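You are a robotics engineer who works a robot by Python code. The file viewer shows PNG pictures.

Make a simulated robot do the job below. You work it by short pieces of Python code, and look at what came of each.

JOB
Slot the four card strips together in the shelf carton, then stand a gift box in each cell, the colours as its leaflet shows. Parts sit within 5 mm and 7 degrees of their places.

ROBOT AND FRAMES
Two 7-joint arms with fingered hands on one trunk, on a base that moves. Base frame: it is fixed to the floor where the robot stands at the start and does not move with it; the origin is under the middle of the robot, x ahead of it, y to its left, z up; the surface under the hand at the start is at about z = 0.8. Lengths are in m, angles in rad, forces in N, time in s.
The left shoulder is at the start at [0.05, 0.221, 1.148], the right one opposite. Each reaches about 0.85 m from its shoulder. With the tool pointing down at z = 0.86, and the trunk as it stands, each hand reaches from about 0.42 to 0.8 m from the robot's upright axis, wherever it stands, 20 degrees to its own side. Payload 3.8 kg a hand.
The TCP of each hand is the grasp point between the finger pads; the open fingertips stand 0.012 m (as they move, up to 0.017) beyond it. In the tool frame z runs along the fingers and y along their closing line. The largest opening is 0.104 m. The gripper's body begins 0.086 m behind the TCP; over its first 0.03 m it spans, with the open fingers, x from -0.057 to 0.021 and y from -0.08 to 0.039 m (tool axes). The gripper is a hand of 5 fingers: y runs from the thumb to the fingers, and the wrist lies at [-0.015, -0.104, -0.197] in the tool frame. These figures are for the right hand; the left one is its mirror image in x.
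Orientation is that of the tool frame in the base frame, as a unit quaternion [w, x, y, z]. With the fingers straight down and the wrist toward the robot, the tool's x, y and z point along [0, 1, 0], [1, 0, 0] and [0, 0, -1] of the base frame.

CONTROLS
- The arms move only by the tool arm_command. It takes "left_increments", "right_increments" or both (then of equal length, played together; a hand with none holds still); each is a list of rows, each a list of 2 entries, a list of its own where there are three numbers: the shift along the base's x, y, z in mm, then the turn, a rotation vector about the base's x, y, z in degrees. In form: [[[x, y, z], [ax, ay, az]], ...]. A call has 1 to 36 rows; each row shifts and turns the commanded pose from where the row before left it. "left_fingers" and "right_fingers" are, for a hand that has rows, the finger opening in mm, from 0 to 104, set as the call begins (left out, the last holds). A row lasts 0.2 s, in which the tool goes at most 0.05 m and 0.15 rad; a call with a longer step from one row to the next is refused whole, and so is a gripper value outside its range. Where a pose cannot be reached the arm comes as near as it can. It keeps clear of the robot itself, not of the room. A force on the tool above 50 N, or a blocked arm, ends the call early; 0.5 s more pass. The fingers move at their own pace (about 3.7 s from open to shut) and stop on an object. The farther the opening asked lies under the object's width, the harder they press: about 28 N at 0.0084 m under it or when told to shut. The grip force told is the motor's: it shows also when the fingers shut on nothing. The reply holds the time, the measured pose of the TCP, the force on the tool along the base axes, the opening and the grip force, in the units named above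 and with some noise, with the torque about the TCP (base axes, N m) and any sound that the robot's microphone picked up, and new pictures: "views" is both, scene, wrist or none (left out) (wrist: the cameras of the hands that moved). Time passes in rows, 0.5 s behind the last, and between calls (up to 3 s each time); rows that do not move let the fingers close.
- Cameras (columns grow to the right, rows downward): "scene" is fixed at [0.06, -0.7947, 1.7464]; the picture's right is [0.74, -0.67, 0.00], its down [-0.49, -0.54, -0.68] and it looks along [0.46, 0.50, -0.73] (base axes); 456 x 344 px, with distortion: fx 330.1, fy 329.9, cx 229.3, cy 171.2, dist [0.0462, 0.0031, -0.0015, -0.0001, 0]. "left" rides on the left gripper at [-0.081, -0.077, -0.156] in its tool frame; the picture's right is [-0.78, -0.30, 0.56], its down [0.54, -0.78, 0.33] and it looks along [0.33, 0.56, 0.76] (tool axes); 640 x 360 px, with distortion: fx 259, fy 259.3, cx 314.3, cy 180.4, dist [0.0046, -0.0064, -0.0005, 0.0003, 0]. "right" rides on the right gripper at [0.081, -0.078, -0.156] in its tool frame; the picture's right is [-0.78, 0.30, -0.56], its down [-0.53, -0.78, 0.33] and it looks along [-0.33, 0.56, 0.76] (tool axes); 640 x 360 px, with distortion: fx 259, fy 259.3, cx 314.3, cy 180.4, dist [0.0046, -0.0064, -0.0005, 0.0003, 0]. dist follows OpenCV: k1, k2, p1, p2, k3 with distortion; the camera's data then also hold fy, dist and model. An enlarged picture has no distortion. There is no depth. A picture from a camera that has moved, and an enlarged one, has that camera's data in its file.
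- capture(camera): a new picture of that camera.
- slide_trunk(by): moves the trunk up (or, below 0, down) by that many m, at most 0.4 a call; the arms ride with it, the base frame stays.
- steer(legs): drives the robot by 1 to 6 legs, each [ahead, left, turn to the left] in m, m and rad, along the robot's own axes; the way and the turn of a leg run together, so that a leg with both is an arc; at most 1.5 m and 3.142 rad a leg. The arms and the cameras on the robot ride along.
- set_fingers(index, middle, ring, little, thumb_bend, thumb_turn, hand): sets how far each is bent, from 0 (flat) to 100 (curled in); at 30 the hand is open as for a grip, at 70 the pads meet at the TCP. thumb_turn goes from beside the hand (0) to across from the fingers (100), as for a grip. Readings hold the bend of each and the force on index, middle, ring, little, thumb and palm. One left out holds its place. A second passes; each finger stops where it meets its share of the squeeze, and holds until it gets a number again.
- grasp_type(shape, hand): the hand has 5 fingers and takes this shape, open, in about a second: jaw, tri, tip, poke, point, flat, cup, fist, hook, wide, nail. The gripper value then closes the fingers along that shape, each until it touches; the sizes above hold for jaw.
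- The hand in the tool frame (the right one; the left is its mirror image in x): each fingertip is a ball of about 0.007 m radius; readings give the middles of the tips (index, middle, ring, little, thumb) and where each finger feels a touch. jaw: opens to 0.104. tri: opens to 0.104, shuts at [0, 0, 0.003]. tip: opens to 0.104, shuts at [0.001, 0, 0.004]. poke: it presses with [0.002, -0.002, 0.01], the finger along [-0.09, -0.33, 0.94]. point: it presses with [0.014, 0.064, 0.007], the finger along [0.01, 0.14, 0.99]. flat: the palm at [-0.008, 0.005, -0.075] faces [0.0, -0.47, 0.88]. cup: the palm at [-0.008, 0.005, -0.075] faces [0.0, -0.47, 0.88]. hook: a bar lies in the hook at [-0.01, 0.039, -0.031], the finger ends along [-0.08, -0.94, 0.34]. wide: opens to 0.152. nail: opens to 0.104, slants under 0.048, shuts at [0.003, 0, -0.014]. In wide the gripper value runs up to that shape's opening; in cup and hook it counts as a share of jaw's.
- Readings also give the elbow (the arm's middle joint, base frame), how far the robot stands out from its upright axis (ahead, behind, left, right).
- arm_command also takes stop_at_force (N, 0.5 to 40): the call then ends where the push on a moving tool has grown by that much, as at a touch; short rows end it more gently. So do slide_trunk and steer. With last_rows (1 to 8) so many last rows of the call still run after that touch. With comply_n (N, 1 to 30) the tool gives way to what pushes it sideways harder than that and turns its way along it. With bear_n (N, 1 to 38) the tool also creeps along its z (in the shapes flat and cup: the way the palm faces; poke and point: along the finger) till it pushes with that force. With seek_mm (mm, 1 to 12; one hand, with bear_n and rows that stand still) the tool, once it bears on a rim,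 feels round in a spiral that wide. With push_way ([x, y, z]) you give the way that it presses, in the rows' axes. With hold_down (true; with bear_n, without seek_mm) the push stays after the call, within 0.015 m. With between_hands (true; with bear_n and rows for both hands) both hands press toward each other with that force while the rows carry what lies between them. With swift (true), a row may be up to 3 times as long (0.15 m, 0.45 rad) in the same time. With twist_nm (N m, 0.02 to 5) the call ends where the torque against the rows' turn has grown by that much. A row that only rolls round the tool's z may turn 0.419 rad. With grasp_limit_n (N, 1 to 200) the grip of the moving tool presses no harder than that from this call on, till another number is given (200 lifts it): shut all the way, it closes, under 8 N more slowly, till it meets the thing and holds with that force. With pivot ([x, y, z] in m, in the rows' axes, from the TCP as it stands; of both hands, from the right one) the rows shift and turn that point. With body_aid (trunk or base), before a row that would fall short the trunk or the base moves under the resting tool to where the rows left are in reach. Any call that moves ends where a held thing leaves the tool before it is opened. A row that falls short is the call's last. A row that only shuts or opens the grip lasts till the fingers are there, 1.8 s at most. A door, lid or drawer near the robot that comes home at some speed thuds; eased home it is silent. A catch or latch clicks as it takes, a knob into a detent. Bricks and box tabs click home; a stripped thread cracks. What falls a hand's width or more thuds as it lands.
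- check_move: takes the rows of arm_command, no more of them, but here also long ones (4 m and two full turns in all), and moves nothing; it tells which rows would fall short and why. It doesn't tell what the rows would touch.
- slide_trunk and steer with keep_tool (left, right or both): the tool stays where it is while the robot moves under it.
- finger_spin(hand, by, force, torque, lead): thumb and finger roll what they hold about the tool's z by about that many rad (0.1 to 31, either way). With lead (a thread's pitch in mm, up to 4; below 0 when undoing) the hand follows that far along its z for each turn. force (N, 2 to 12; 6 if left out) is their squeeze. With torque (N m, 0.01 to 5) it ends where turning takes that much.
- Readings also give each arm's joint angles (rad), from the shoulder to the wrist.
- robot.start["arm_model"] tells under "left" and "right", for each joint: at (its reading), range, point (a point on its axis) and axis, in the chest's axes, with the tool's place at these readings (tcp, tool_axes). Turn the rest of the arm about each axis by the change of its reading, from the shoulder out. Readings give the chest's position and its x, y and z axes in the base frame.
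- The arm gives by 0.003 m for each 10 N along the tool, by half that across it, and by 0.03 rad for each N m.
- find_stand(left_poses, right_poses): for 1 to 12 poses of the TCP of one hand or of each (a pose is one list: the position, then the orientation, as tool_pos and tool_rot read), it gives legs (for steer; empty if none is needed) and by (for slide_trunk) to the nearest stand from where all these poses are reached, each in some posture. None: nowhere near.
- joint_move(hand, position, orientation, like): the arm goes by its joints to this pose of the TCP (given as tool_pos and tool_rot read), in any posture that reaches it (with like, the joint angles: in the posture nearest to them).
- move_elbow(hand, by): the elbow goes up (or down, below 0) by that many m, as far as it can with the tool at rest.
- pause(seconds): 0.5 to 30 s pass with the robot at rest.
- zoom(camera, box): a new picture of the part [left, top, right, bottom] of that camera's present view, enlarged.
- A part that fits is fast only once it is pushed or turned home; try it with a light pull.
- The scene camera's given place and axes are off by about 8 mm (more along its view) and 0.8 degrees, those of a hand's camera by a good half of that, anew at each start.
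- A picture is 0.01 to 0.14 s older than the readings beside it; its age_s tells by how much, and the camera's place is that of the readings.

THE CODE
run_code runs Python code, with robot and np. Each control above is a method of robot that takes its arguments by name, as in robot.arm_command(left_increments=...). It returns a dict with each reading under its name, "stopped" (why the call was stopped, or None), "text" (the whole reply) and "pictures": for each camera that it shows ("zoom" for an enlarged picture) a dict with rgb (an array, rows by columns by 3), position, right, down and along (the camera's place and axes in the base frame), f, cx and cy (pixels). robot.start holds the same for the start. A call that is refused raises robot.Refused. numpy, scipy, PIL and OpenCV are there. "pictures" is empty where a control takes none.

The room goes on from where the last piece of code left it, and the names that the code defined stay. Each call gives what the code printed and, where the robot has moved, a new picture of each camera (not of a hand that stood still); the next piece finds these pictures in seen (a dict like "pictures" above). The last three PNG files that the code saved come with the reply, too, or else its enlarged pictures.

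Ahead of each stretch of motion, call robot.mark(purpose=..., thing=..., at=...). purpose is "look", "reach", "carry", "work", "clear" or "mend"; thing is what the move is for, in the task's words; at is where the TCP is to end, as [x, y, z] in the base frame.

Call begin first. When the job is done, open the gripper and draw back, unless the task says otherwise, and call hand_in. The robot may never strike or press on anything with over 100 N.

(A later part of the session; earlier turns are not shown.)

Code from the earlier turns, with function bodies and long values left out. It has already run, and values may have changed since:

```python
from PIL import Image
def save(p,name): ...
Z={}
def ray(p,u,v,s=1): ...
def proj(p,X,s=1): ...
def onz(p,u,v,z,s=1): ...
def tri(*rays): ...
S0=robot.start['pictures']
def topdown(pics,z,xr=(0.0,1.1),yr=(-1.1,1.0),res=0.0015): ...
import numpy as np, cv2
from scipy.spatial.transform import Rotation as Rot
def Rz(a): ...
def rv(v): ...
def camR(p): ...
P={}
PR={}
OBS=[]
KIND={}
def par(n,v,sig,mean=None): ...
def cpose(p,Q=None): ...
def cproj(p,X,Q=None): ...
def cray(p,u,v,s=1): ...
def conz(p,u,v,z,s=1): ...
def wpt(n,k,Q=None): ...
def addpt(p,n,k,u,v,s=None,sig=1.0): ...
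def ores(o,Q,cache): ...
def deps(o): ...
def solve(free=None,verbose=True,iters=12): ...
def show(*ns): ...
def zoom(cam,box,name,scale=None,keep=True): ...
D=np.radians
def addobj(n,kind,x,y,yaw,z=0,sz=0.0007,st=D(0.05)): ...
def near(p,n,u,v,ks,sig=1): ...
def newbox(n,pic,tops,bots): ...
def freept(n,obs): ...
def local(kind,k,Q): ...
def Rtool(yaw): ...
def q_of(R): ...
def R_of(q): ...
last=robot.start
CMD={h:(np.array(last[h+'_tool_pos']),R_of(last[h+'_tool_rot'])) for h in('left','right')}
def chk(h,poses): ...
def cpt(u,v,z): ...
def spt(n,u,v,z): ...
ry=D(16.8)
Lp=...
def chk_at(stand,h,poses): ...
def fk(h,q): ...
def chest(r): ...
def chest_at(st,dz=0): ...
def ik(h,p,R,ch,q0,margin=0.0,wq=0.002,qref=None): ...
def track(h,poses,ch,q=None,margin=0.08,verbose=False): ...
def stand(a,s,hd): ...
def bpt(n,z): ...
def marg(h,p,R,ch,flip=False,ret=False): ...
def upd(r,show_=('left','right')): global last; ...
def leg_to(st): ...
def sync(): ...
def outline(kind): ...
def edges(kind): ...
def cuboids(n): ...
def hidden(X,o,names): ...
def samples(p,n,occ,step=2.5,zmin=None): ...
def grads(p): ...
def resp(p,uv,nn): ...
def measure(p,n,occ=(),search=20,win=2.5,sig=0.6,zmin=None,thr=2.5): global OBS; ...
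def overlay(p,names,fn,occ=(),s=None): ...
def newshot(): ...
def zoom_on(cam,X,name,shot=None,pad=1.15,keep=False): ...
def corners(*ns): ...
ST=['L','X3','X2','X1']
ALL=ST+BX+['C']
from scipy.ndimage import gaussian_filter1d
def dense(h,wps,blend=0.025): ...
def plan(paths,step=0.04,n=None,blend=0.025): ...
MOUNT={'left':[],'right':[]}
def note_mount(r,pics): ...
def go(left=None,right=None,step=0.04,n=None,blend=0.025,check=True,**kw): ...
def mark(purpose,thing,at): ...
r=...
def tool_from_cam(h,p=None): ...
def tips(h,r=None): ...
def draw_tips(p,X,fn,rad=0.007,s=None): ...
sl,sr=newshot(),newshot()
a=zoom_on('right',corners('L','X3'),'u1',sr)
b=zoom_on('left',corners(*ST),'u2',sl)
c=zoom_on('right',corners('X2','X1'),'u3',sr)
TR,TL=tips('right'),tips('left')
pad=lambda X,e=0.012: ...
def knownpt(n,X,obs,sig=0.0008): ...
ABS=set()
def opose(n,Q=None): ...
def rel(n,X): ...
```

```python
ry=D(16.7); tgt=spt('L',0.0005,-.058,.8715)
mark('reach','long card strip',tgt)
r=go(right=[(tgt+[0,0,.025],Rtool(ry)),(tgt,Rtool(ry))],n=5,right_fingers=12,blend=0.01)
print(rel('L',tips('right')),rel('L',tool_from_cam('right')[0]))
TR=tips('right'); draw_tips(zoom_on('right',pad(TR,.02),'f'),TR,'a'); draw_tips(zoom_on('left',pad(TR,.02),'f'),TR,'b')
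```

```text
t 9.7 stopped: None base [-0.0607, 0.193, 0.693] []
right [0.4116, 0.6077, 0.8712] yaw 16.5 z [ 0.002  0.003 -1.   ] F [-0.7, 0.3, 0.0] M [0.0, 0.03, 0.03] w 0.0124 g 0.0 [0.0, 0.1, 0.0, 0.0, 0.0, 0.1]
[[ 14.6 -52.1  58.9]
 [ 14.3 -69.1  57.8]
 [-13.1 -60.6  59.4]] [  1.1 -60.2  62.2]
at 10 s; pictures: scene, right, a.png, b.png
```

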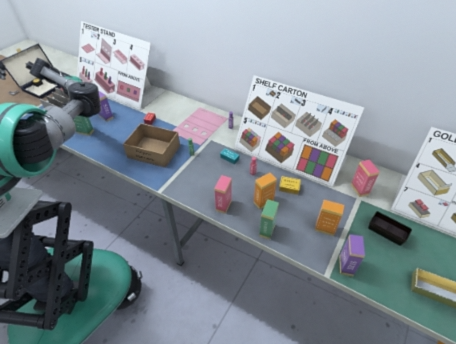

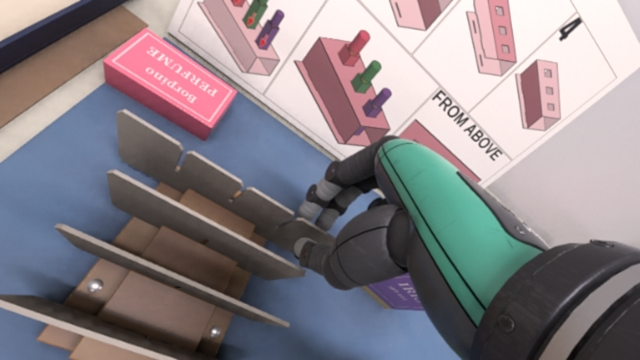

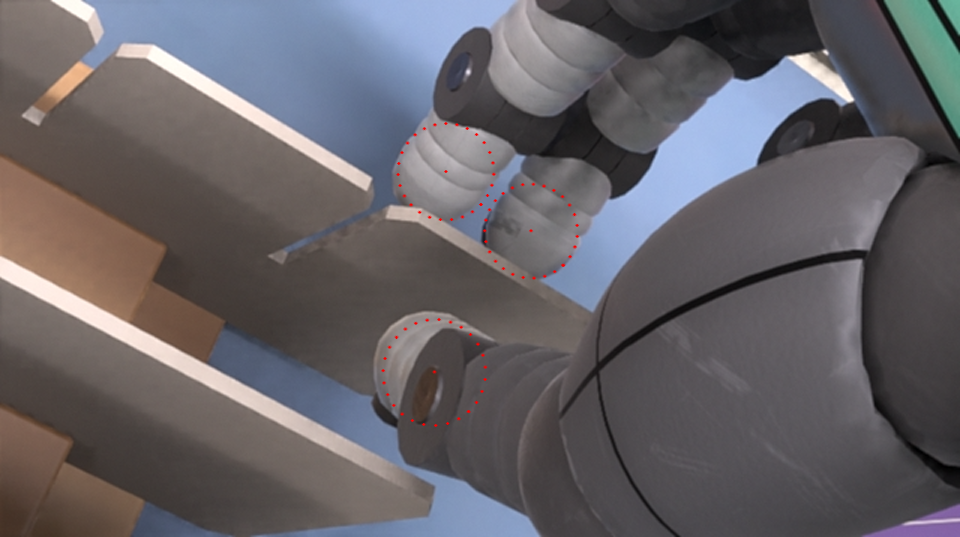

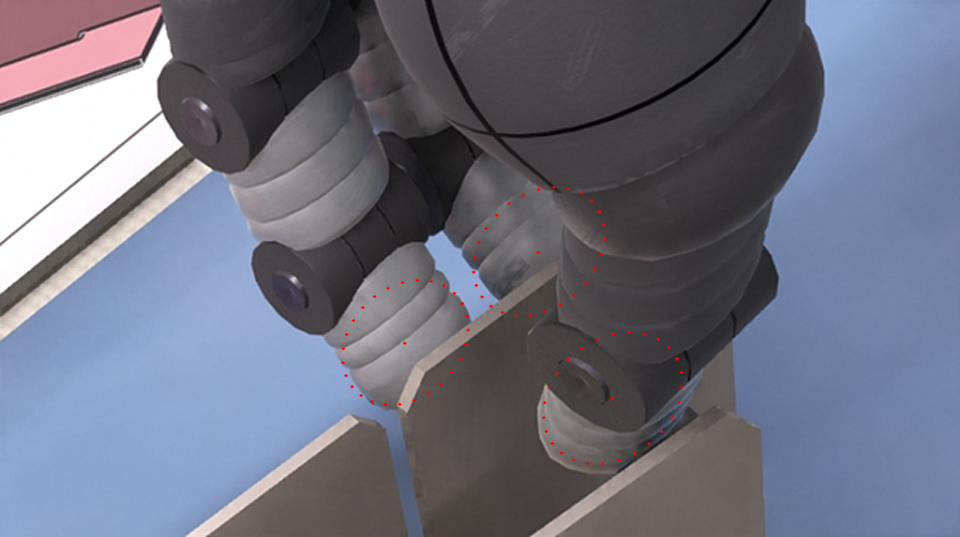

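```python
def fingers(h,w,n=1,**kw):
    r=robot.arm_command(**{h+'_increments':[[[0,0,0],[0,0,0]]]*n,h+'_fingers':w},**kw); upd(r,[h]); print(r[h+'_fingertips'])
    note_mount(r,{c:robot.capture(camera=c)['pictures'][c] for c in('left','right')}); return r
r=fingers('right',0,1,grasp_limit_n=20); print(r['text'])
def clone(n,new,sp=0.01,sa=D(10)):
    KIND[new]=KIND[n]; par(new,P[n].copy(),[sp]*3+[sa]*3); return new
clone('L','La'); sl,sr=newshot(),newshot()
a=zoom_on('right',corners('L','X3'),'v1',sr); b=zoom_on('left',corners(*ST),'v2',sl)
occ=['La','X3','X2','X1']
for se in(8,0):
    for p in(a,b):
        for n in('La','X3'): measure(p,n,occ,search=se)
    solve(['La',sl,sr])
show('L','La',sl,sr); overlay(a,['La','X3'],'a',occ); overlay(b,['La','X3'],'b',occ)
```

```text
t 11.9 stopped: None base [-0.0607, 0.193, 0.693] []
right [0.4113, 0.6084, 0.8708] yaw 16.5 z [ 0.002  0.003 -1.   ] F [0.1, 0.3, -0.3] M [0.04, -0.03, 0.0] w 0.0 g 19.6 [8.2, 10.1, 0.0, 0.0, 17.9, 0.1]
[[0.0097, 0.0062, 0.0033], [-0.0065, 0.0066, 0.0026], [-0.0254, -0.007, -0.0656], [-0.0373, -0.0063, -0.0701], [-0.0001, -0.0051, 0.0021]]
time_s: 11.9
left_tool_pos: [0.1895, 0.7612, 0.9881]
left_tool_rot: [-0.002, 0.597, 0.803, -0.001]
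left_ft_force: [0.7, 0.4, 0.5]
left_mean force: [-0.03, 0.03, 0.1]
left_moment: [-0.01, 0.03, 0.0]
left_width: 0.0159
left_grasp_force: 0.0
left_shape: tri
left_bend: [63.0, 64.0, 95.0, 96.0, 64.0, 100.0]
left_finger forces: [0.1, 0.0, 0.0, 0.0, 0.0, 0.0]
left_fingertips: [[-0.008, 0.015, 0.0043], [0.0097, 0.0154, 0.0044], [0.0252, -0.007, -0.0548], [0.0352, -0.0082, -0.0613], [-0.0001, -0.0165, 0.0027]]
left_joint angles: [-0.527, 2.142, 0.545, 1.798, 1.868, -0.654, 0.157]
left_elbow: [-0.222, 0.6558, 1.2655]
right_tool_pos: [0.4113, 0.6084, 0.8708]
right_tool_rot: [0.0, 0.598, 0.801, 0.002]
right_ft_force: [0.1, 0.3, -0.3]
right_mean force: [0.07, 0.0, 0.2]
right_moment: [0.04, -0.03, 0.0]
right_width: 0.0
right_grasp_force: 19.6
right_shape: tri
right_bend: [70.0, 70.0, 100.0, 100.0, 71.0, 100.0]
right_finger forces: [8.2, 10.1, 0.0, 0.0, 17.9, 0.1]
right_fingertips: [[0.0097, 0.0062, 0.0033], [-0.0065, 0.0066, 0.0026], [-0.0254, -0.007, -0.0656], [-0.0373, -0.0063, -0.0701], [-0.0001, -0.0051, 0.0021]]
right_touch: [[0.0096, 0.0027, 0.0035], [-0.0074, 0.001, 0.0033], -, -, [0.0008, -0.001, 0.0022]]
right_joint angles: [1.489, 0.11, -1.487, 1.159, -2.442, 1.47, -1.644]
right_elbow: [0.342, 0.2381, 1.0881]
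right joints allow a turn about the tool's z of: [0.698, -1.047]
trunk travel left (down, up): [-0.226, 0.23]
robot x, y, heading: [-0.0607, 0.193, 0.693]
stands out: [0.673, 0.379, 0.537, 0.345]
chest position: [-0.0532, 0.198, 1.1548]
chest axes: [[0.7598, 0.6351, -0.1391], [-0.6414, 0.7672, -0.0002], [0.1066, 0.0894, 0.9903]]
n 50 median 0.3 bad []
n 52 median 0.34 bad []
L [394.3 665.3   7.3] [16.7  -0.01  0.08] +- [0.6 0.4 0.6] [0.08 0.08 0.16]
La [394.4 666.3   7. ] [15.82 -0.43  0.39] +- [0.2 0.2 0.4] [0.13 0.22 0.2 ]
shot7 [ 0.1  0.2 -0.1] [-0.02  0.01 -0.01] +- [0.3 0.3 0.4] [0.05 0.05 0.05]
shot8 [ 0.6 -0.3  0.2] [0.01 0.03 0.  ] +- [0.3 0.2 0.3] [0.05 0.05 0.05]
at 12 s; pictures: scene, right, a.png, b.png
```

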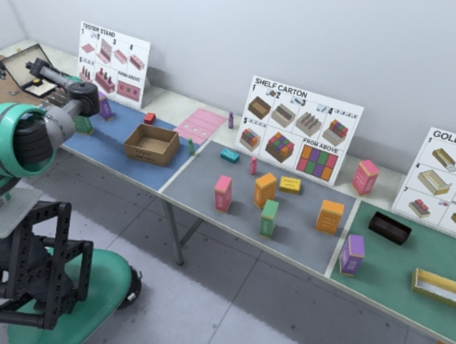

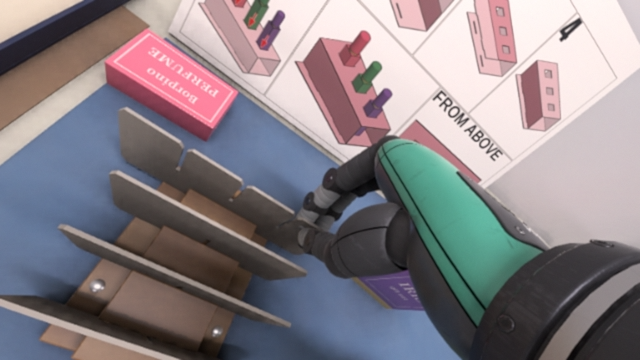

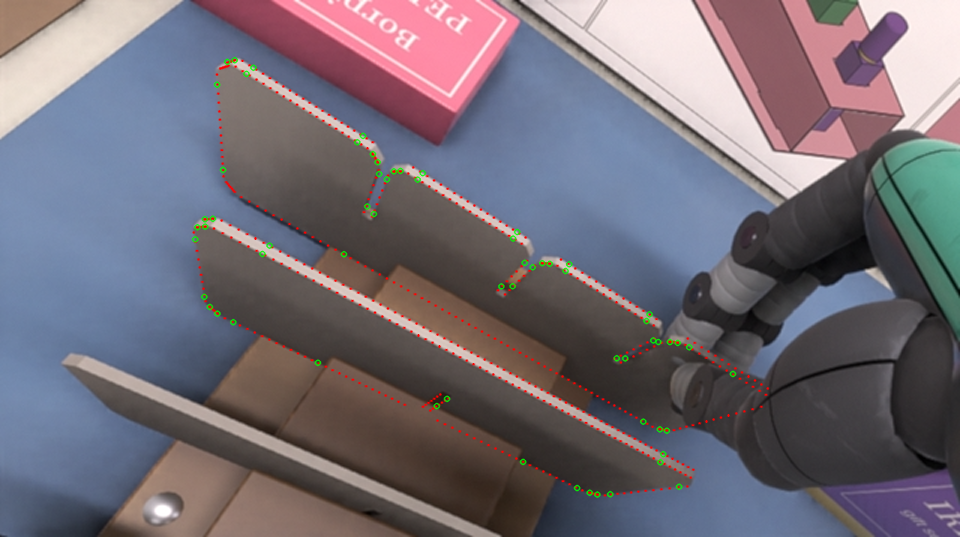

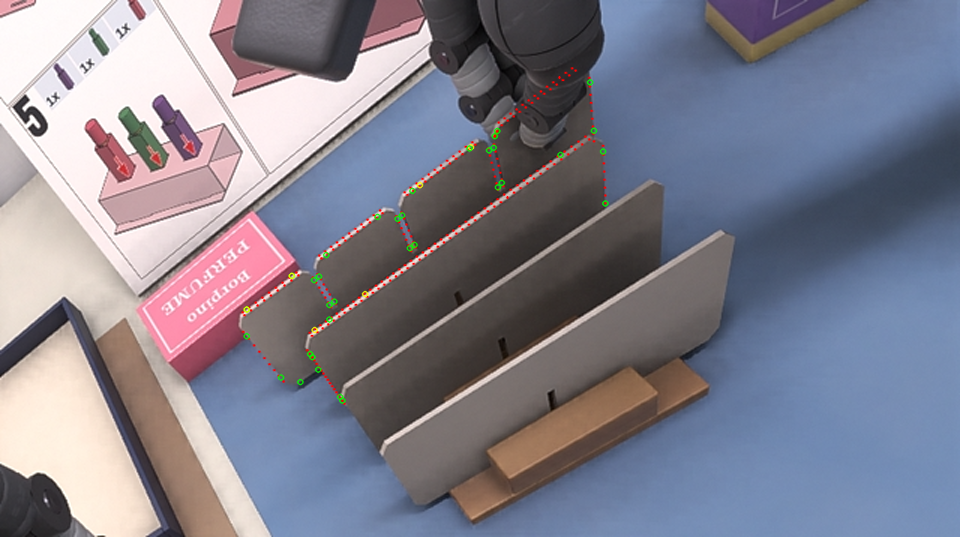

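```python
cy=P['C'][3]
for a_,s_,hd in [(0,.07,22),(0,.03,22),(0,0,25),(0,.05,18),(-.03,.05,22)]:
    ch=chest_at(stand(a_,s_,hd))
    print(a_,s_,hd,'R',[marg('right',cpt(0,-.06,z),Rtool(cy),ch) for z in(.868,1.0)],
      'L',[marg('left',p,R,ch) for p,R in [(spt('X3',0,0,.87),Rtool(ry)),(spt('X2',0,0,1.02),Rtool(ry)),Lp[4],Lp[6],(bpt('GL',.91),Rtool(P['GL'][3])),(bpt('GL',.91),Rtool(P['GL'][3]+np.pi/2)),(bpt('VL',.91),Rtool(P['VL'][3]-np.pi/2)),(bpt('VL',.91),Rtool(P['VL'][3])),Lp[7],Lp[8]]])
p0=CMD['right'][0]
mark('carry','long card strip',cpt(0,-.06,.868))
r=go(right=[(p0+[0,0,.04],Rtool(ry))],n=4)
print(r['right_fingertips'])
```

```text
0 0.07 22 R [0.48, 0.46] L [0.93, 0.79, 0.77, 0.5, 0.29, 0.32, 0.88, 0.4, 0.35, 0.37]
0 0.03 22 R [0.51, 0.49] L [1.04, 0.87, 0.88, 0.62, 0.3, 0.34, 0.92, 0.42, 0.48, 0.5]
0 0 25 R [0.5, 0.47] L [1.08, 0.87, 0.87, 0.62, 0.73, 0.41, 1.02, 0.44, 0.51, 0.52]
0 0.05 18 R [0.56, 0.54] L [0.92, 0.79, 0.93, 0.67, 0.4, 0.27, 0.83, 0.39, 0.51, 0.52]
-0.03 0.05 22 R [0.61, 0.59] L [1.12, 0.87, 0.75, 0.48, 0.78, 0.44, 1.03, 0.42, 0.37, 0.39]
t 13.2 stopped: None base [-0.0607, 0.193, 0.693] []
right [0.4103, 0.6086, 0.9135] yaw 16.5 z [ 0.002  0.003 -1.   ] F [-0.4, 0.3, -0.4] M [-0.01, 0.0, -0.04] w 0.0 g 19.3 [8.2, 11.0, 0.1, 0.0, 19.2, 0.1]
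[[0.0097, 0.0062, 0.0033], [-0.0065, 0.0066, 0.0026], [-0.025, -0.0056, -0.0655], [-0.0373, -0.0063, -0.0701], [0.0015, -0.0046, 0.0018]]
at 13 s; pictures: scene, right
```

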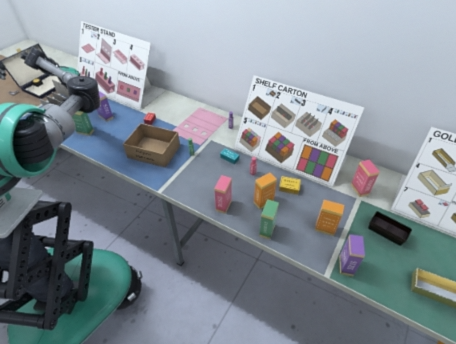

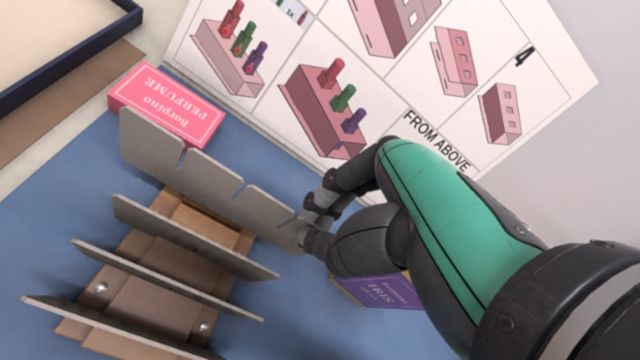

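```python
def setpose(n,t,R):
    yaw=np.arctan2(-R[0,1],R[1,1])
    for _ in range(4): w=Rot.from_matrix(Rz(-yaw)@R).as_rotvec(); yaw+=w[2]
    P[n]=np.array([t[0],t[1],t[2]-P['tz'][0],yaw,w[0],w[1]]); PR[n]=(P[n].copy(),PR[n][1])
def inhand(n,p):  # pose in the given camera frame (rides with the hand)
    t,R=opose(n); Rc=camR(p); return Rc.T@(t-p['position']),Rc.T@R
def from_hand(n,base,h,G,sp=0.01,sa=D(10)):
    p=robot.capture(camera=h)['pictures'][h]; Rc=camR(p); clone(base,n,sp,sa); setpose(n,p['position']+Rc@G[0],Rc@G[1]); return n
def intool(h,G):
    m=np.mean(MOUNT[h],0); Rm=rv(m[3:]); R0=Rtool(0)
    return (R0@(m[:3]+Rm@G[0])*1000).round(1),np.degrees(Rot.from_matrix(R0@Rm@G[1]).as_rotvec()).round(2)
def fit(pn,free,occ,searches=(12,0,0),**kw):
    for se in searches:
        for p,ns in pn:
            for n in ns: measure(p,n,occ,search=se,**kw)
        solve(free,verbose=False)
    for p,ns in pn:
        print(p['name'],{n:(lambda e:(len(e),round(float(np.median(e)),2) if e else None,sum(x>3 for x in e)))([float(o['e']) for o in OBS if o['p'] is p and o['n']==n and 'e' in o]) for n in ns},end='; ')
    print()
GR_=inhand('La',Z['v1']); print(intool('right',GR_))
from_hand('Lb','L','right',GR_); sl,sr=newshot(),newshot()
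a=zoom_on('right',corners('Lb','X3'),'w1',sr); b=zoom_on('left',corners('Lb','X1'),'w2',sl); occ=['Lb','X3','X2','X1']
fit([(a,['Lb','X3']),(b,occ)],['Lb',sl,sr],occ); show('Lb',sl,sr); GR_=inhand('Lb',a); print(intool('right',GR_)); print(tool_from_cam('right')[0],CMD['right'][0])
overlay(a,['Lb','X3'],'a',occ); overlay(b,occ,'b',occ)
```

```text
(array([  1. ,  59.5, -63.2]), array([-0.57,  0.49, -0.62]))
w1 {'Lb': (23, 0.38, 0), 'X3': (8, 0.23, 0)}; w2 {'Lb': (18, 0.38, 2), 'X3': (5, 0.33, 0), 'X2': (5, 0.24, 0), 'X1': (7, 0.4, 0)}; 
Lb [393.5 665.2  48.7] [15.38 -0.71  1.7 ] +- [0.2 0.2 0.4] [0.12 0.19 0.16]
shot9 [-0.   0.2 -0.2] [-0.01  0.    0.03] +- [0.3 0.3 0.3] [0.05 0.05 0.05]
shot10 [-0.1 -0.1 -0.5] [-0.02 -0.01  0.  ] +- [0.3 0.2 0.3] [0.05 0.05 0.05]
(array([ -1.3,  60.3, -61.6]), array([-0.77,  1.86, -1.1 ]))
[0.4117 0.6076 0.9121] [0.4115 0.6099 0.9115]
at 13 s; pictures: a.png, b.png
```

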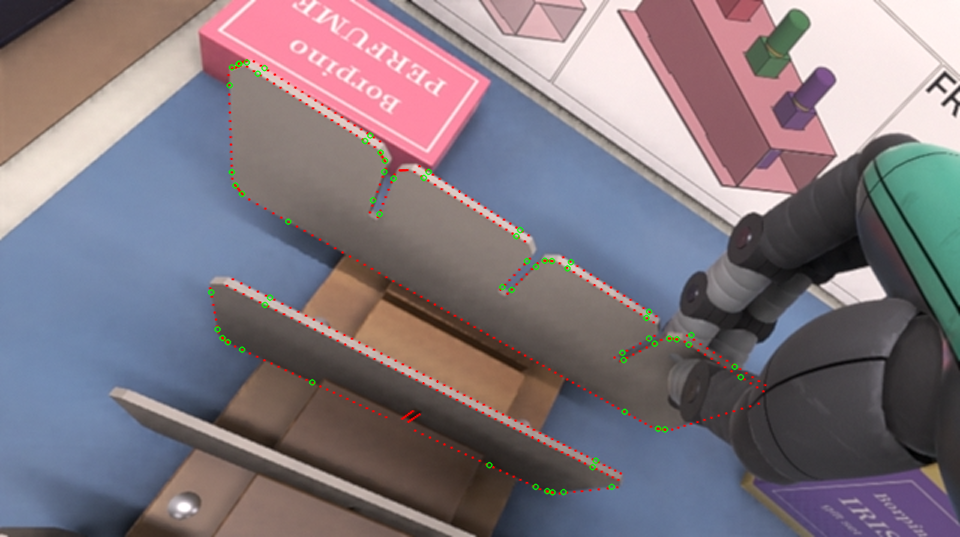

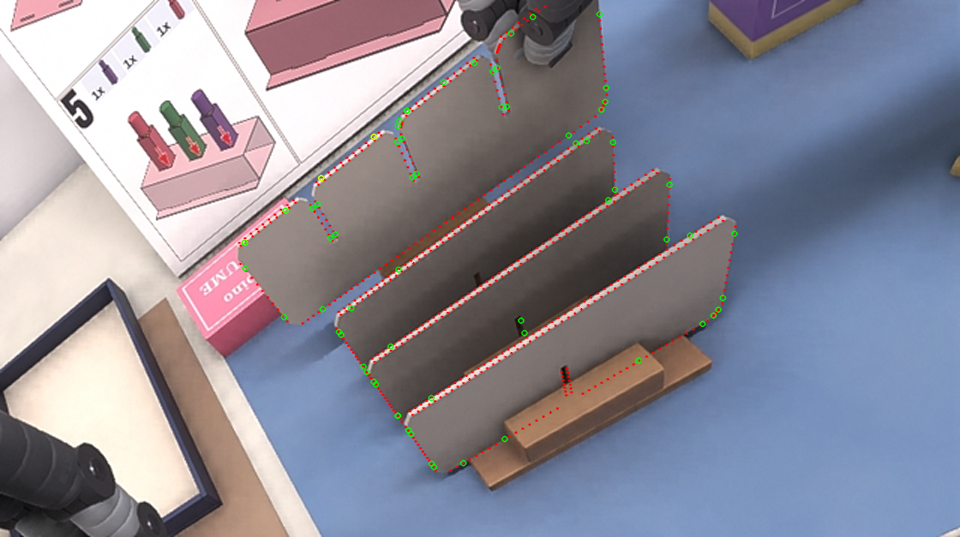

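```python
def go(left=None,right=None,step=0.04,n=None,blend=0.025,check=True,delay=None,**kw):
    paths={h:w for h,w in(('left',left),('right',right)) if w}
    if delay is None: rows=plan(paths,step,n,blend)
    else:
        z=[[[0,0,0],[0,0,0]]]; rows={h+'_increments':z*delay.get(h,0)+plan({h:w},step,n,blend)[h+'_increments'] for h,w in paths.items()}
        m=max(map(len,rows.values())); rows={k:v+z*(m-len(v)) for k,v in rows.items()}
    if check:
        t=robot.check_move(**rows)['text']
        if 'every row is in reach' not in t: print('NOT MOVED:',t); raise RuntimeError('reach')
    r=robot.arm_command(**rows,**kw); upd(r,list(paths))
    for h,w in paths.items():
        CMD[h]=(np.array(w[-1][0],float),w[-1][1]) if r['stopped'] is None else (np.array(r[h+'_tool_pos']),R_of(r[h+'_tool_rot']))
    note_mount(r,{h:robot.capture(camera=h)['pictures'][h] for h in paths})
    return r
mark('reach','first cross strip',spt('X1',0,0,.871))
r=go(right=[(CMD['right'][0]+[0,0,.115],Rtool(ry)),(np.array([.445,.40,1.025]),Rtool(D(40)))],left=[(spt('X1',0,0,.95),Rtool(ry)),(spt('X1',0,0,.905),Rtool(ry))],delay={'left':7},left_fingers=12)
print(rel('X1',tips('left')),rel('X1',tool_from_cam('left')[0]),r['left_joint angles'],r['right_joint angles'])
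sl=newshot(); occ=['X3','X2','X1']; a=zoom_on('left',corners(*occ),'x1',sl)
fit([(a,occ)],[sl],occ,(6,0)); show(sl); overlay(a,occ,'a')
```

```text
t 16.5 stopped: None base [-0.0607, 0.193, 0.693] []
left [0.3018, 0.6388, 0.9042] yaw 16.7 z [-0.004  0.001 -1.   ] F [0.8, 0.2, 0.3] M [-0.02, -0.02, -0.01] w 0.0116 g 0.1 [0.0, 0.0, 0.1, 0.0, 0.1, 0.0]
right [0.4455, 0.3998, 1.0243] yaw 39.9 z [-0.002  0.001 -1.   ] F [-0.5, -0.2, 0.0] M [-0.02, -0.01, 0.01] w 0.0 g 19.7 [8.6, 10.0, 0.1, 0.0, 18.6, 0.0]
[[ 12.6  -8.   90.4]
 [ 12.6  10.7  91.3]
 [-14.6   1.2  92.4]] [-0.7  1.1 95.4] [-0.916, 2.505, 0.794, 1.805, 1.333, -0.571, 0.927] [1.562, 0.956, -1.182, 2.042, -2.084, 1.513, -2.131]
x1 {'X3': (8, 0.32, 0), 'X2': (10, 0.28, 0), 'X1': (9, 0.49, 0)}; 
shot11 [-0.5 -0.2  0.3] [-0.01 -0.01 -0.  ] +- [0.2 0.2 0.3] [0.05 0.05 0.05]
at 16 s; pictures: scene, right, left, a.png
```

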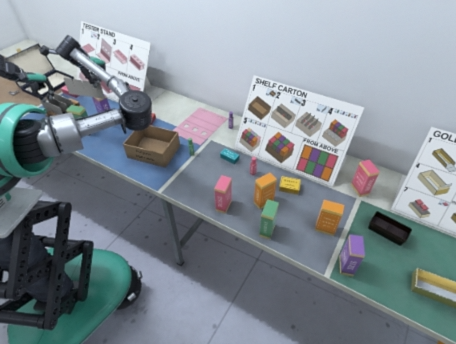

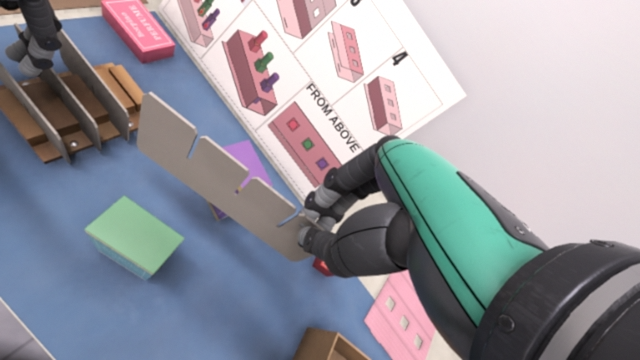

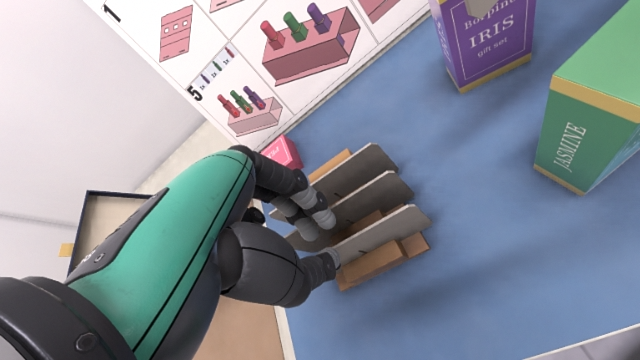

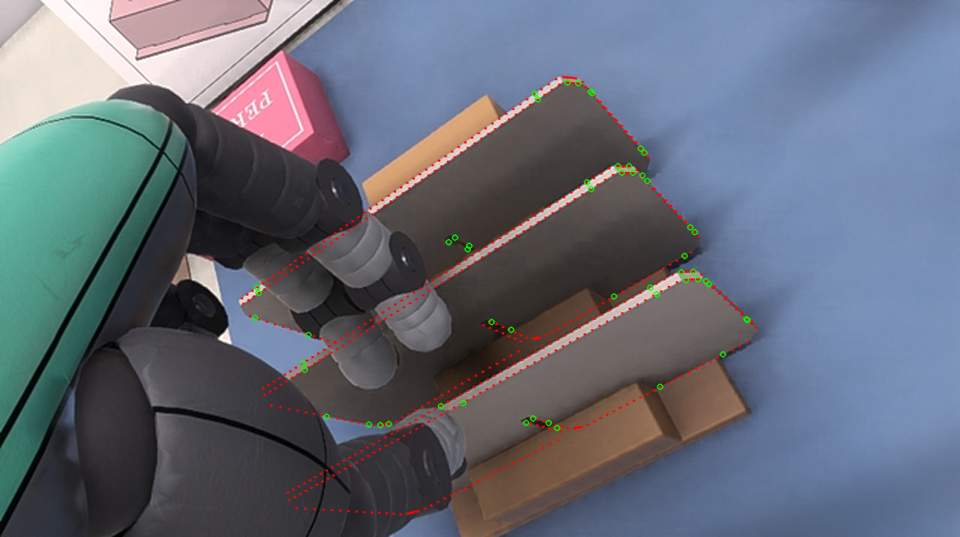

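```python
tgt=spt('X1',0.0006,.022,.8722)
mark('reach','first cross strip',tgt)
r=go(left=[(tgt,Rtool(ry))],n=4)
print(rel('X1',tips('left')),rel('X1',tool_from_cam('left')[0]))
if r['stopped'] is None and max(r['left_finger forces'])<0.6:
    r=fingers('left',0,1,grasp_limit_n=20); print(r['left_touch'],r['left_mean force'],r['left_joint angles'])
    print(robot.check_move(**plan({'left':[(tgt+[0,0,.15],Rtool(ry))]}))['text'])
```

```text
t 17.8 stopped: None base [-0.0607, 0.193, 0.693] []
left [0.2961, 0.6579, 0.8714] yaw 16.7 z [-0.004  0.001 -1.   ] F [-2.8, -1.2, 1.3] M [0.02, -0.02, 0.01] w 0.012 g 0.2 [0.1, 2.9, 0.0, 0.0, 0.0, 0.1]
[[ 13.1  12.9  57.1]
 [ 11.1  29.7  58.9]
 [-14.1  22.   59.1]] [-0.2 21.9 62.2]
at 18 s; pictures: scene, left
```

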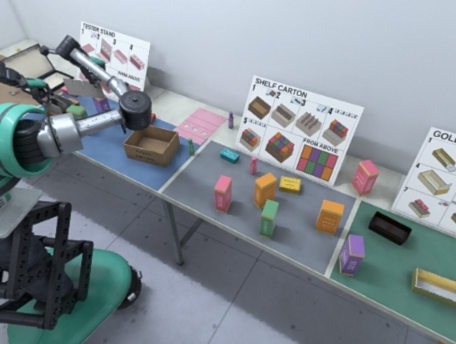

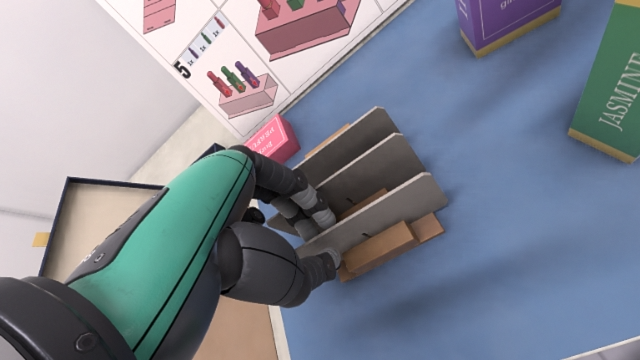

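```python
print(last.get('left_touch'))
r=fingers('left',0,1,grasp_limit_n=20); print(r['left_touch'],r['left_mean force'],r['left_joint angles'])
print(robot.check_move(**plan({'left':[(tgt+[0,0,.15],Rtool(ry))]}))['text'])
sl,sr=newshot(),newshot(); clone('X1','X1a'); clone('X2','X2a'); occ=['X3','X2a','X1a']; a=zoom_on('left',corners(*occ),'x2',sl); b=zoom_on('right',corners(*occ),'x3',sr)
fit([(a,occ),(b,occ)],['X1a','X2a',sl,sr],occ,(6,0)); show('X1','X1a','X2','X2a',sl,sr); overlay(a,occ,'a'); overlay(b,occ,'b')
GL_=inhand('X1a',a); print(intool('left',GL_))
```

```text
[None, [0.0086, 0.0351, -0.0064], None, None, None]
t 19.3 stopped: None base [-0.0607, 0.193, 0.693] []
left [0.2975, 0.6599, 0.8707] yaw 16.7 z [-0.004  0.001 -1.   ] F [0.0, 0.0, -0.4] M [0.05, -0.02, -0.04] w 0.0 g 20.1 [7.3, 12.0, 0.1, 0.1, 19.3, 0.1]
[[-0.01, 0.0056, 0.0034], [0.0063, 0.0052, 0.0037], [0.0251, -0.0081, -0.0611], [0.0355, -0.0079, -0.0672], [-0.0008, -0.0058, 0.0026]]
[[-0.0082, 0.0015, 0.0033], [0.0051, 0.0003, 0.0041], None, None, [-0.0012, -0.0012, 0.0033]] [-0.49, -0.12, 0.36] [-0.984, 2.496, 0.759, 1.752, 1.276, -0.503, 0.922]
every row is in reach
left fingertips at the last pose, as now bent (base frame): [[0.305, 0.652, 1.018], [0.3, 0.666, 1.017], [0.283, 0.681, 1.082], [0.279, 0.691, 1.088], [0.291, 0.656, 1.018]]
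x2 {'X3': (4, 0.46, 0), 'X2a': (8, 0.68, 0), 'X1a': (11, 0.33, 0)}; x3 {'X3': (9, 0.33, 0), 'X2a': (10, 0.92, 0), 'X1a': (11, 0.69, 0)}; 
X1 [302.6 637.5   7.4] [16.65 -0.04  0.08] +- [0.5 0.4 0.6] [0.07 0.08 0.1 ]
X1a [303.2 636.4   8.4] [17.26 -0.69  0.73] +- [0.2 0.3 0.5] [0.11 0.32 0.14]
X2 [333.3 646.8   7.4] [16.67 -0.01 -0.07] +- [0.5 0.4 0.6] [0.08 0.09 0.11]
X2a [335.3 647.9   8.4] [16.98  0.38  0.15] +- [0.2 0.3 0.5] [0.16 0.31 0.23]
shot12 [-0.4  0.4  0.8] [ 0.   -0.03  0.02] +- [0.3 0.2 0.3] [0.05 0.05 0.05]
shot13 [0.2 0.6 0. ] [-0.03  0.   -0.06] +- [0.4 0.4 0.4] [0.05 0.04 0.05]
(array([ -0.5, -23. , -61.2]), array([-0.78,  0.51,  0.58]))
at 19 s; pictures: scene, left, a.png, b.png
```

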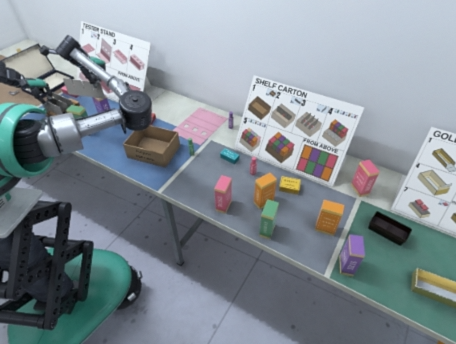

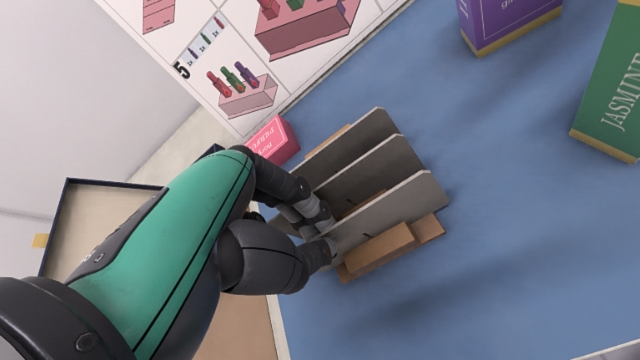

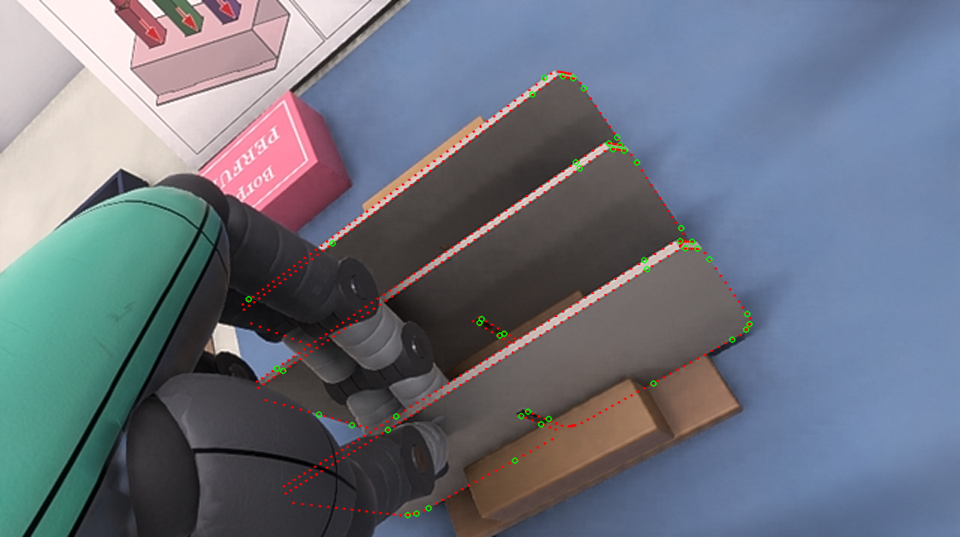

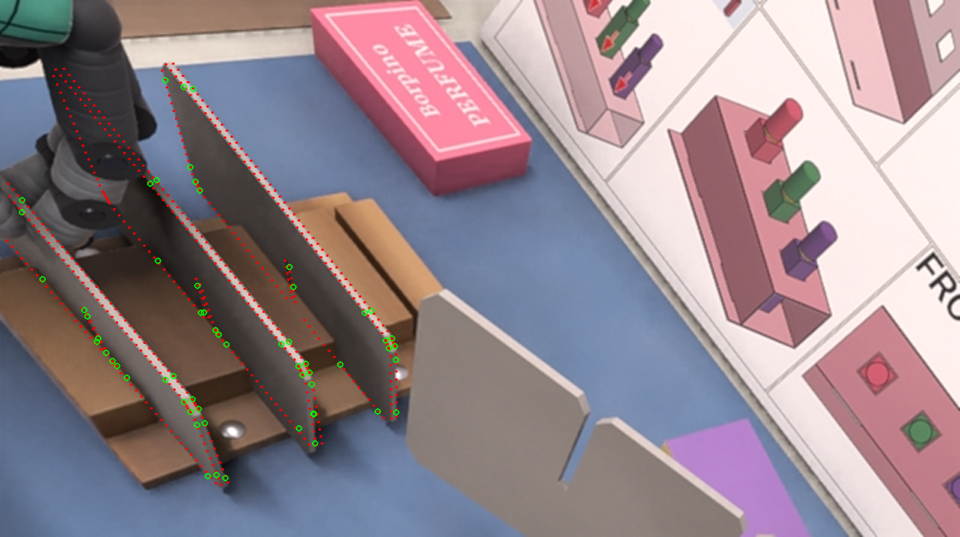

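```python
mark('carry','first cross strip',cpt(0.023,.042,.868))
r=go(left=[(CMD['left'][0]+[0,0,.15],Rtool(ry))],step=0.03)
st2=stand(0,.04,22); mark('carry','long card strip and first cross strip',cpt(0,-.06,.868))
r=upd(robot.steer(legs=[leg_to(st2)])); note_mount(r,{h:robot.capture(camera=h)['pictures'][h] for h in('left','right')})
def sync():
    for h in('left','right'): CMD[h]=tool_from_cam(h)
sync(); print(r['left_joint angles'],r['right_joint angles'])
from_hand('Lc','L','right',GR_); from_hand('X1b','X1','left',GL_); sl,sr=newshot(),newshot(); occ=['Lc','X1b','C']
a=zoom_on('right',corners('Lc','C'),'y1',sr); b=zoom_on('left',corners('Lc','C'),'y2',sl); c=zoom_on('left',corners('X1b'),'y3',sl)
fit([(a,['Lc','C']),(b,['Lc','C']),(c,['X1b'])],['Lc','X1b',sl,sr],occ); show('Lc','X1b',sl,sr)
GR_=inhand('Lc',a); print(intool('right',GR_)); GL_=inhand('X1b',c); print(intool('left',GL_))
overlay(a,occ,'a'); overlay(b,occ,'b'); overlay(c,occ,'c')
```

```text
t 21.3 stopped: None base [-0.0607, 0.193, 0.693] []
left [0.2978, 0.6587, 1.0221] yaw 16.7 z [-0.004  0.001 -1.   ] F [0.8, -0.9, -0.2] M [0.0, 0.04, 0.0] w 0.0 g 19.8 [9.0, 10.1, 0.0, 0.1, 19.2, 0.0]
t 23.5 stopped: None base [-0.0077, 0.0369, 0.399] []
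left [0.4685, 0.3773, 1.0218] yaw -0.5 z [-0.007  0.001 -1.   ] F [0.3, -0.3, 0.0] M [0.0, 0.0, 0.02] w 0.0 g 19.5 [9.2, 10.4, 0.1, 0.0, 19.7, 0.1]
right [0.534, 0.086, 1.0259] yaw 22.7 z [ 0.  0. -1.] F [-0.6, 0.1, -0.4] M [-0.03, 0.02, 0.02] w 0.0 g 19.8 [8.6, 9.7, 0.0, 0.1, 18.3, 0.0]
[-0.724, 2.428, 0.881, 1.763, 1.705, -0.752, 0.588] [1.562, 0.955, -1.18, 2.042, -2.084, 1.513, -2.129]
y1 {'Lc': (14, 0.91, 0), 'C': (11, 0.44, 0)}; y2 {'Lc': (7, 1.28, 0), 'C': (10, 0.22, 0)}; y3 {'X1b': (6, 0.32, 0)}; 
Lc [506.4 138.3 157.3] [15.83 -2.27 12.54] +- [0.4 0.5 0.7] [0.35 0.54 0.43]
X1b [469.5 354.8 152.7] [3.63 0.28 3.49] +- [0.7 0.3 2.2] [0.19 0.29 1.42]
shot14 [-1.  -0.   0.5] [-0.02 -0.06  0.01] +- [0.3 0.3 0.4] [0.05 0.05 0.05]
shot15 [-0.7  0.3  0. ] [-0.01 -0.02 -0.01] +- [0.3 0.3 0.3] [0.05 0.05 0.05]
(array([ -5.9,  59.2, -67.1]), array([-1.58, 12.74, -6.8 ]))
(array([  1.3, -21.8, -66.6]), array([0.07, 3.12, 4.25]))
at 24 s; pictures: scene, right, left, a.png, b.png, c.png
```

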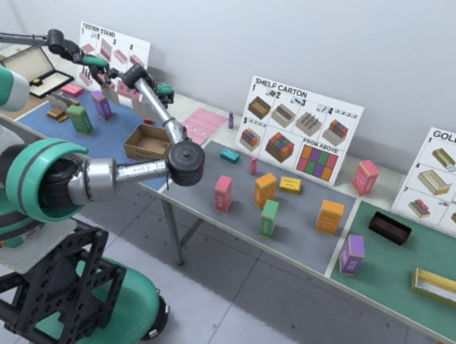

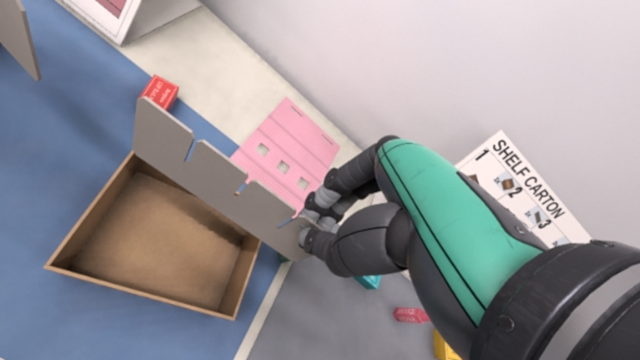

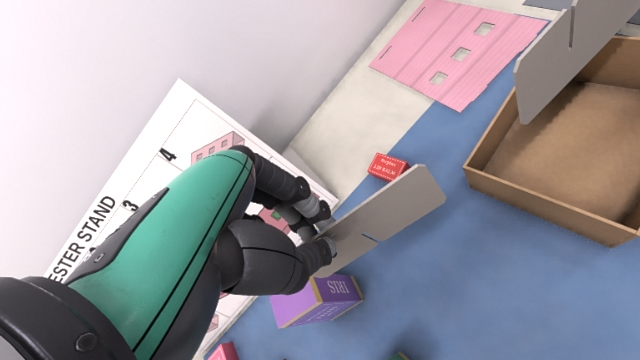

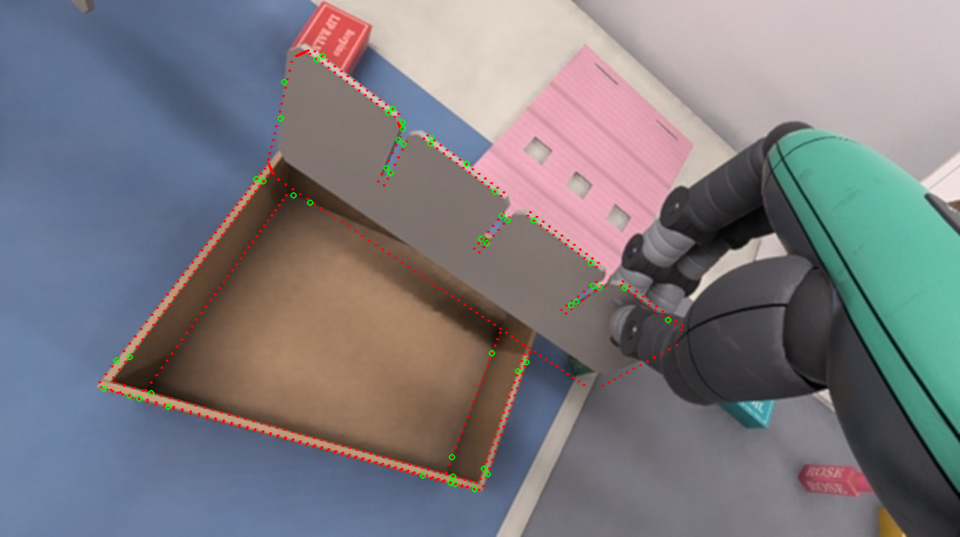

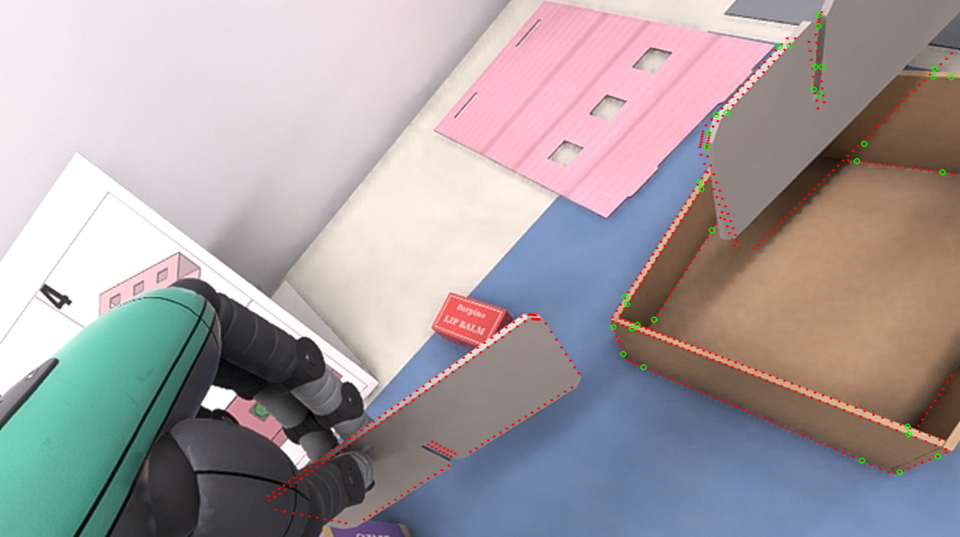

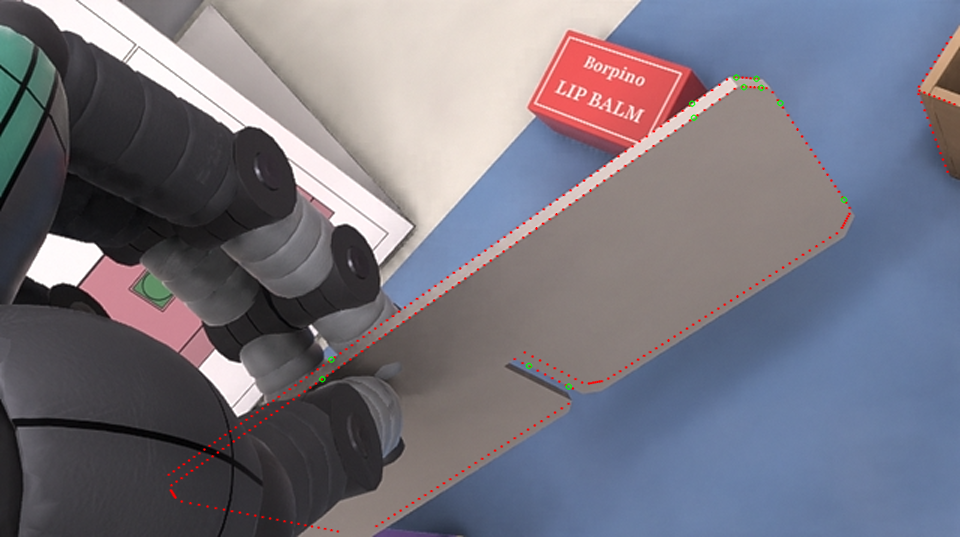

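```python
def samples3(p,n,occ,zmin=None):
    o,_=cpose(p); XS=[];NN=[]
    for k,k2,uv,nn in samples(p,n,occ,step=4,zmin=zmin):
        A,B=wpt(n,k),wpt(n,k2); s=np.linspace(0,1,50); pr=cproj(p,A+(B-A)*s[:,None]); d=np.array([nn[1],-nn[0]])
        XS.append(A+(B-A)*np.interp(uv@d,pr@d,s)[:,None]); NN.append(np.tile(nn,(len(uv),1)))
    return (np.concatenate(XS),np.concatenate(NN)) if XS else (np.zeros((0,3)),np.zeros((0,2)))
def chamfer(p):
    if 'dt' not in p:
        gx,gy=grads(p); out=[]; h,w=gx.shape[:2]; U,V=np.meshgrid(np.arange(w,dtype=np.float32),np.arange(h,dtype=np.float32))
        a=(gx*gx).sum(2); b=(gx*gy).sum(2); c=(gy*gy).sum(2); th=0.5*np.arctan2(2*b,a-c); mag=np.sqrt(0.5*(a+c+np.sqrt((a-c)**2+4*b*b)))
        nm=(mag>=cv2.remap(mag,U+np.cos(th),V+np.sin(th),1))&(mag>=cv2.remap(mag,U-np.cos(th),V-np.sin(th),1))&(mag>4)
        for i in range(12):
            e=nm&(np.abs((th-i*np.pi/12+np.pi/2)%np.pi-np.pi/2)<D(20)); out.append(cv2.distanceTransform((~e).astype(np.uint8),cv2.DIST_L2,5))
        p['dt']=np.array(out)
    return p['dt']
def pose_search(n,pics,pivot,occ,sr=(2,5,5),st=(.001,.001,.001),zmin=None,seed=0):
    t,R=opose(n); data=[(p,)+samples3(p,n,occ,zmin) for p in pics]; data=[d for d in data if len(d[1])]; rng=np.random.default_rng(seed); sg=np.r_[st,D(sr)]
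    def cost(xs,cap):
        Rs=Rot.from_rotvec(xs[:,3:]@R.T).as_matrix(); c=0; m=0
        for p,X,N in data:
            uv=cproj(p,np.einsum('kij,nj->kni',Rs,X-pivot)+pivot+(xs[:,:3]@R.T)[:,None]); dt=chamfer(p); b=np.round(np.arctan2(N[:,1],N[:,0])/(np.pi/12)).astype(int)%12
            d=dt[b[None],np.clip(np.round(uv[...,1]).astype(int),0,dt.shape[1]-1),np.clip(np.round(uv[...,0]).astype(int),0,dt.shape[2]-1)]
            c=c+np.minimum(d,cap).sum(1); m+=len(X)
        return c/m/cap+0.002*((xs/sg)**2).sum(1)
    xs=rng.normal(size=(4000,6))*sg
    for cap,k in[(14,.35),(10,.25),(8,.18),(6,.12),(5,.1),(4,.08),(3,.06),(3,.04),(3,.03),(3,.02)]:
        el=xs[np.argsort(cost(xs,cap))[:50]]; pick=lambda: el[rng.integers(0,50,1500)]
        xs=np.vstack([el,pick()+0.5*(pick()-pick())*(rng.random((1500,1))<.5)+rng.normal(size=(1500,6))*sg*k])
    c=cost(xs,3); x=xs[c.argmin()]; Rd=rv(R@x[3:]); setpose(n,Rd@(t-pivot)+pivot+R@x[:3],Rd@R); return round(float(c.min()),2)
def drop_obs(n): OBS[:]=[o for o in OBS if o['n']!=n]
drop_obs('Lc');drop_obs('X1b'); solve([sl,sr])
from_hand('Lc','L','right',inhand('Lb',Z['w1'])); from_hand('X1b','X1','left',inhand('X1a',Z['x2']))
d=zoom_on('scene',corners('X1b'),'y4'); e=zoom_on('scene',corners('Lc'),'y5'); f=zoom_on('right',corners('X1b'),'y6',sr); b2=zoom('left',[440,0,640,130],'y7'); b2['shot']=sl; a2=zoom_on('right',corners('Lc'),'y8',sr)
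print(pose_search('Lc',[a2,b2,e],CMD['right'][0],occ),pose_search('X1b',[c,d,f],CMD['left'][0],occ))
fit([(a2,['Lc']),(b2,['Lc']),(e,['Lc']),(c,['X1b']),(d,['X1b']),(f,['X1b'])],['Lc','X1b',sl,sr],occ,(0,0)); show('Lc','X1b',sl,sr)
GR_=inhand('Lc',a); print(intool('right',GR_)); GL_=inhand('X1b',c); print(intool('left',GL_))
def sheet(fn,items):
    ims=[]
    for p,ns in items: overlay(p,ns,'_t',s=1.25); ims.append(np.array(Image.open('_t.png')))
    os.remove('_t.png'); H=max(i.shape[0] for i in ims); W=max(i.shape[1] for i in ims); rows=(len(ims)+1)//2; out=np.zeros((H*rows,W*min(2,len(ims)),3),np.uint8)
    for j,i in enumerate(ims): out[(j//2)*H:(j//2)*H+i.shape[0],(j%2)*W:(j%2)*W+i.shape[1]]=i
    Image.fromarray(out).save(fn+'.png')
import os
sheet('a',[(p,occ) for p in(a2,b2,e)]); sheet('b',[(p,occ) for p in(c,d,f)]); print(last['right_fingertips'],last['left_fingertips'])
```

```text
n 21 median 0.36 bad []
0.3 0.27
y8 {'Lc': (23, 0.23, 0)}; y7 {'Lc': (12, 0.38, 0)}; y5 {'Lc': (14, 1.83, 3)}; y3 {'X1b': (11, 0.2, 0)}; y4 {'X1b': (11, 0.37, 1)}; y6 {'X1b': (7, 0.46, 0)}; 
Lc [512.9 140.8 160.5] [16.36 -1.56  4.9 ] +- [0.1 0.2 0.2] [0.07 0.13 0.09]
X1b [466.6 354.9 157.9] [3.66 0.4  3.92] +- [0.1 0.2 0.3] [0.08 0.15 0.07]
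shot14 [-0.9 -0.2  0.7] [-0.02 -0.05  0.05] +- [0.2 0.2 0.3] [0.04 0.04 0.03]
shot15 [-0.4  0.2 -0.1] [-0.02 -0.02  0.02] +- [0.2 0.2 0.2] [0.04 0.04 0.04]
(array([  1. ,  59. , -63.9]), array([-1.35,  5.07, -6.28]))
(array([ -1.6, -21.8, -61.3]), array([0.17, 3.56, 4.28]))
[[0.0082, 0.0068, 0.0041], [-0.0085, 0.005, 0.0035], [-0.0252, -0.004, -0.0661], [-0.0374, -0.0063, -0.0707], [0.0002, -0.005, 0.0032]] [[-0.0092, 0.0067, 0.004], [0.0095, 0.0051, 0.0043], [0.0255, -0.0037, -0.0658], [0.0367, -0.0055, -0.0712], [-0.0009, -0.005, 0.0025]]
at 24 s; pictures: y7.png, a.png, b.png
```

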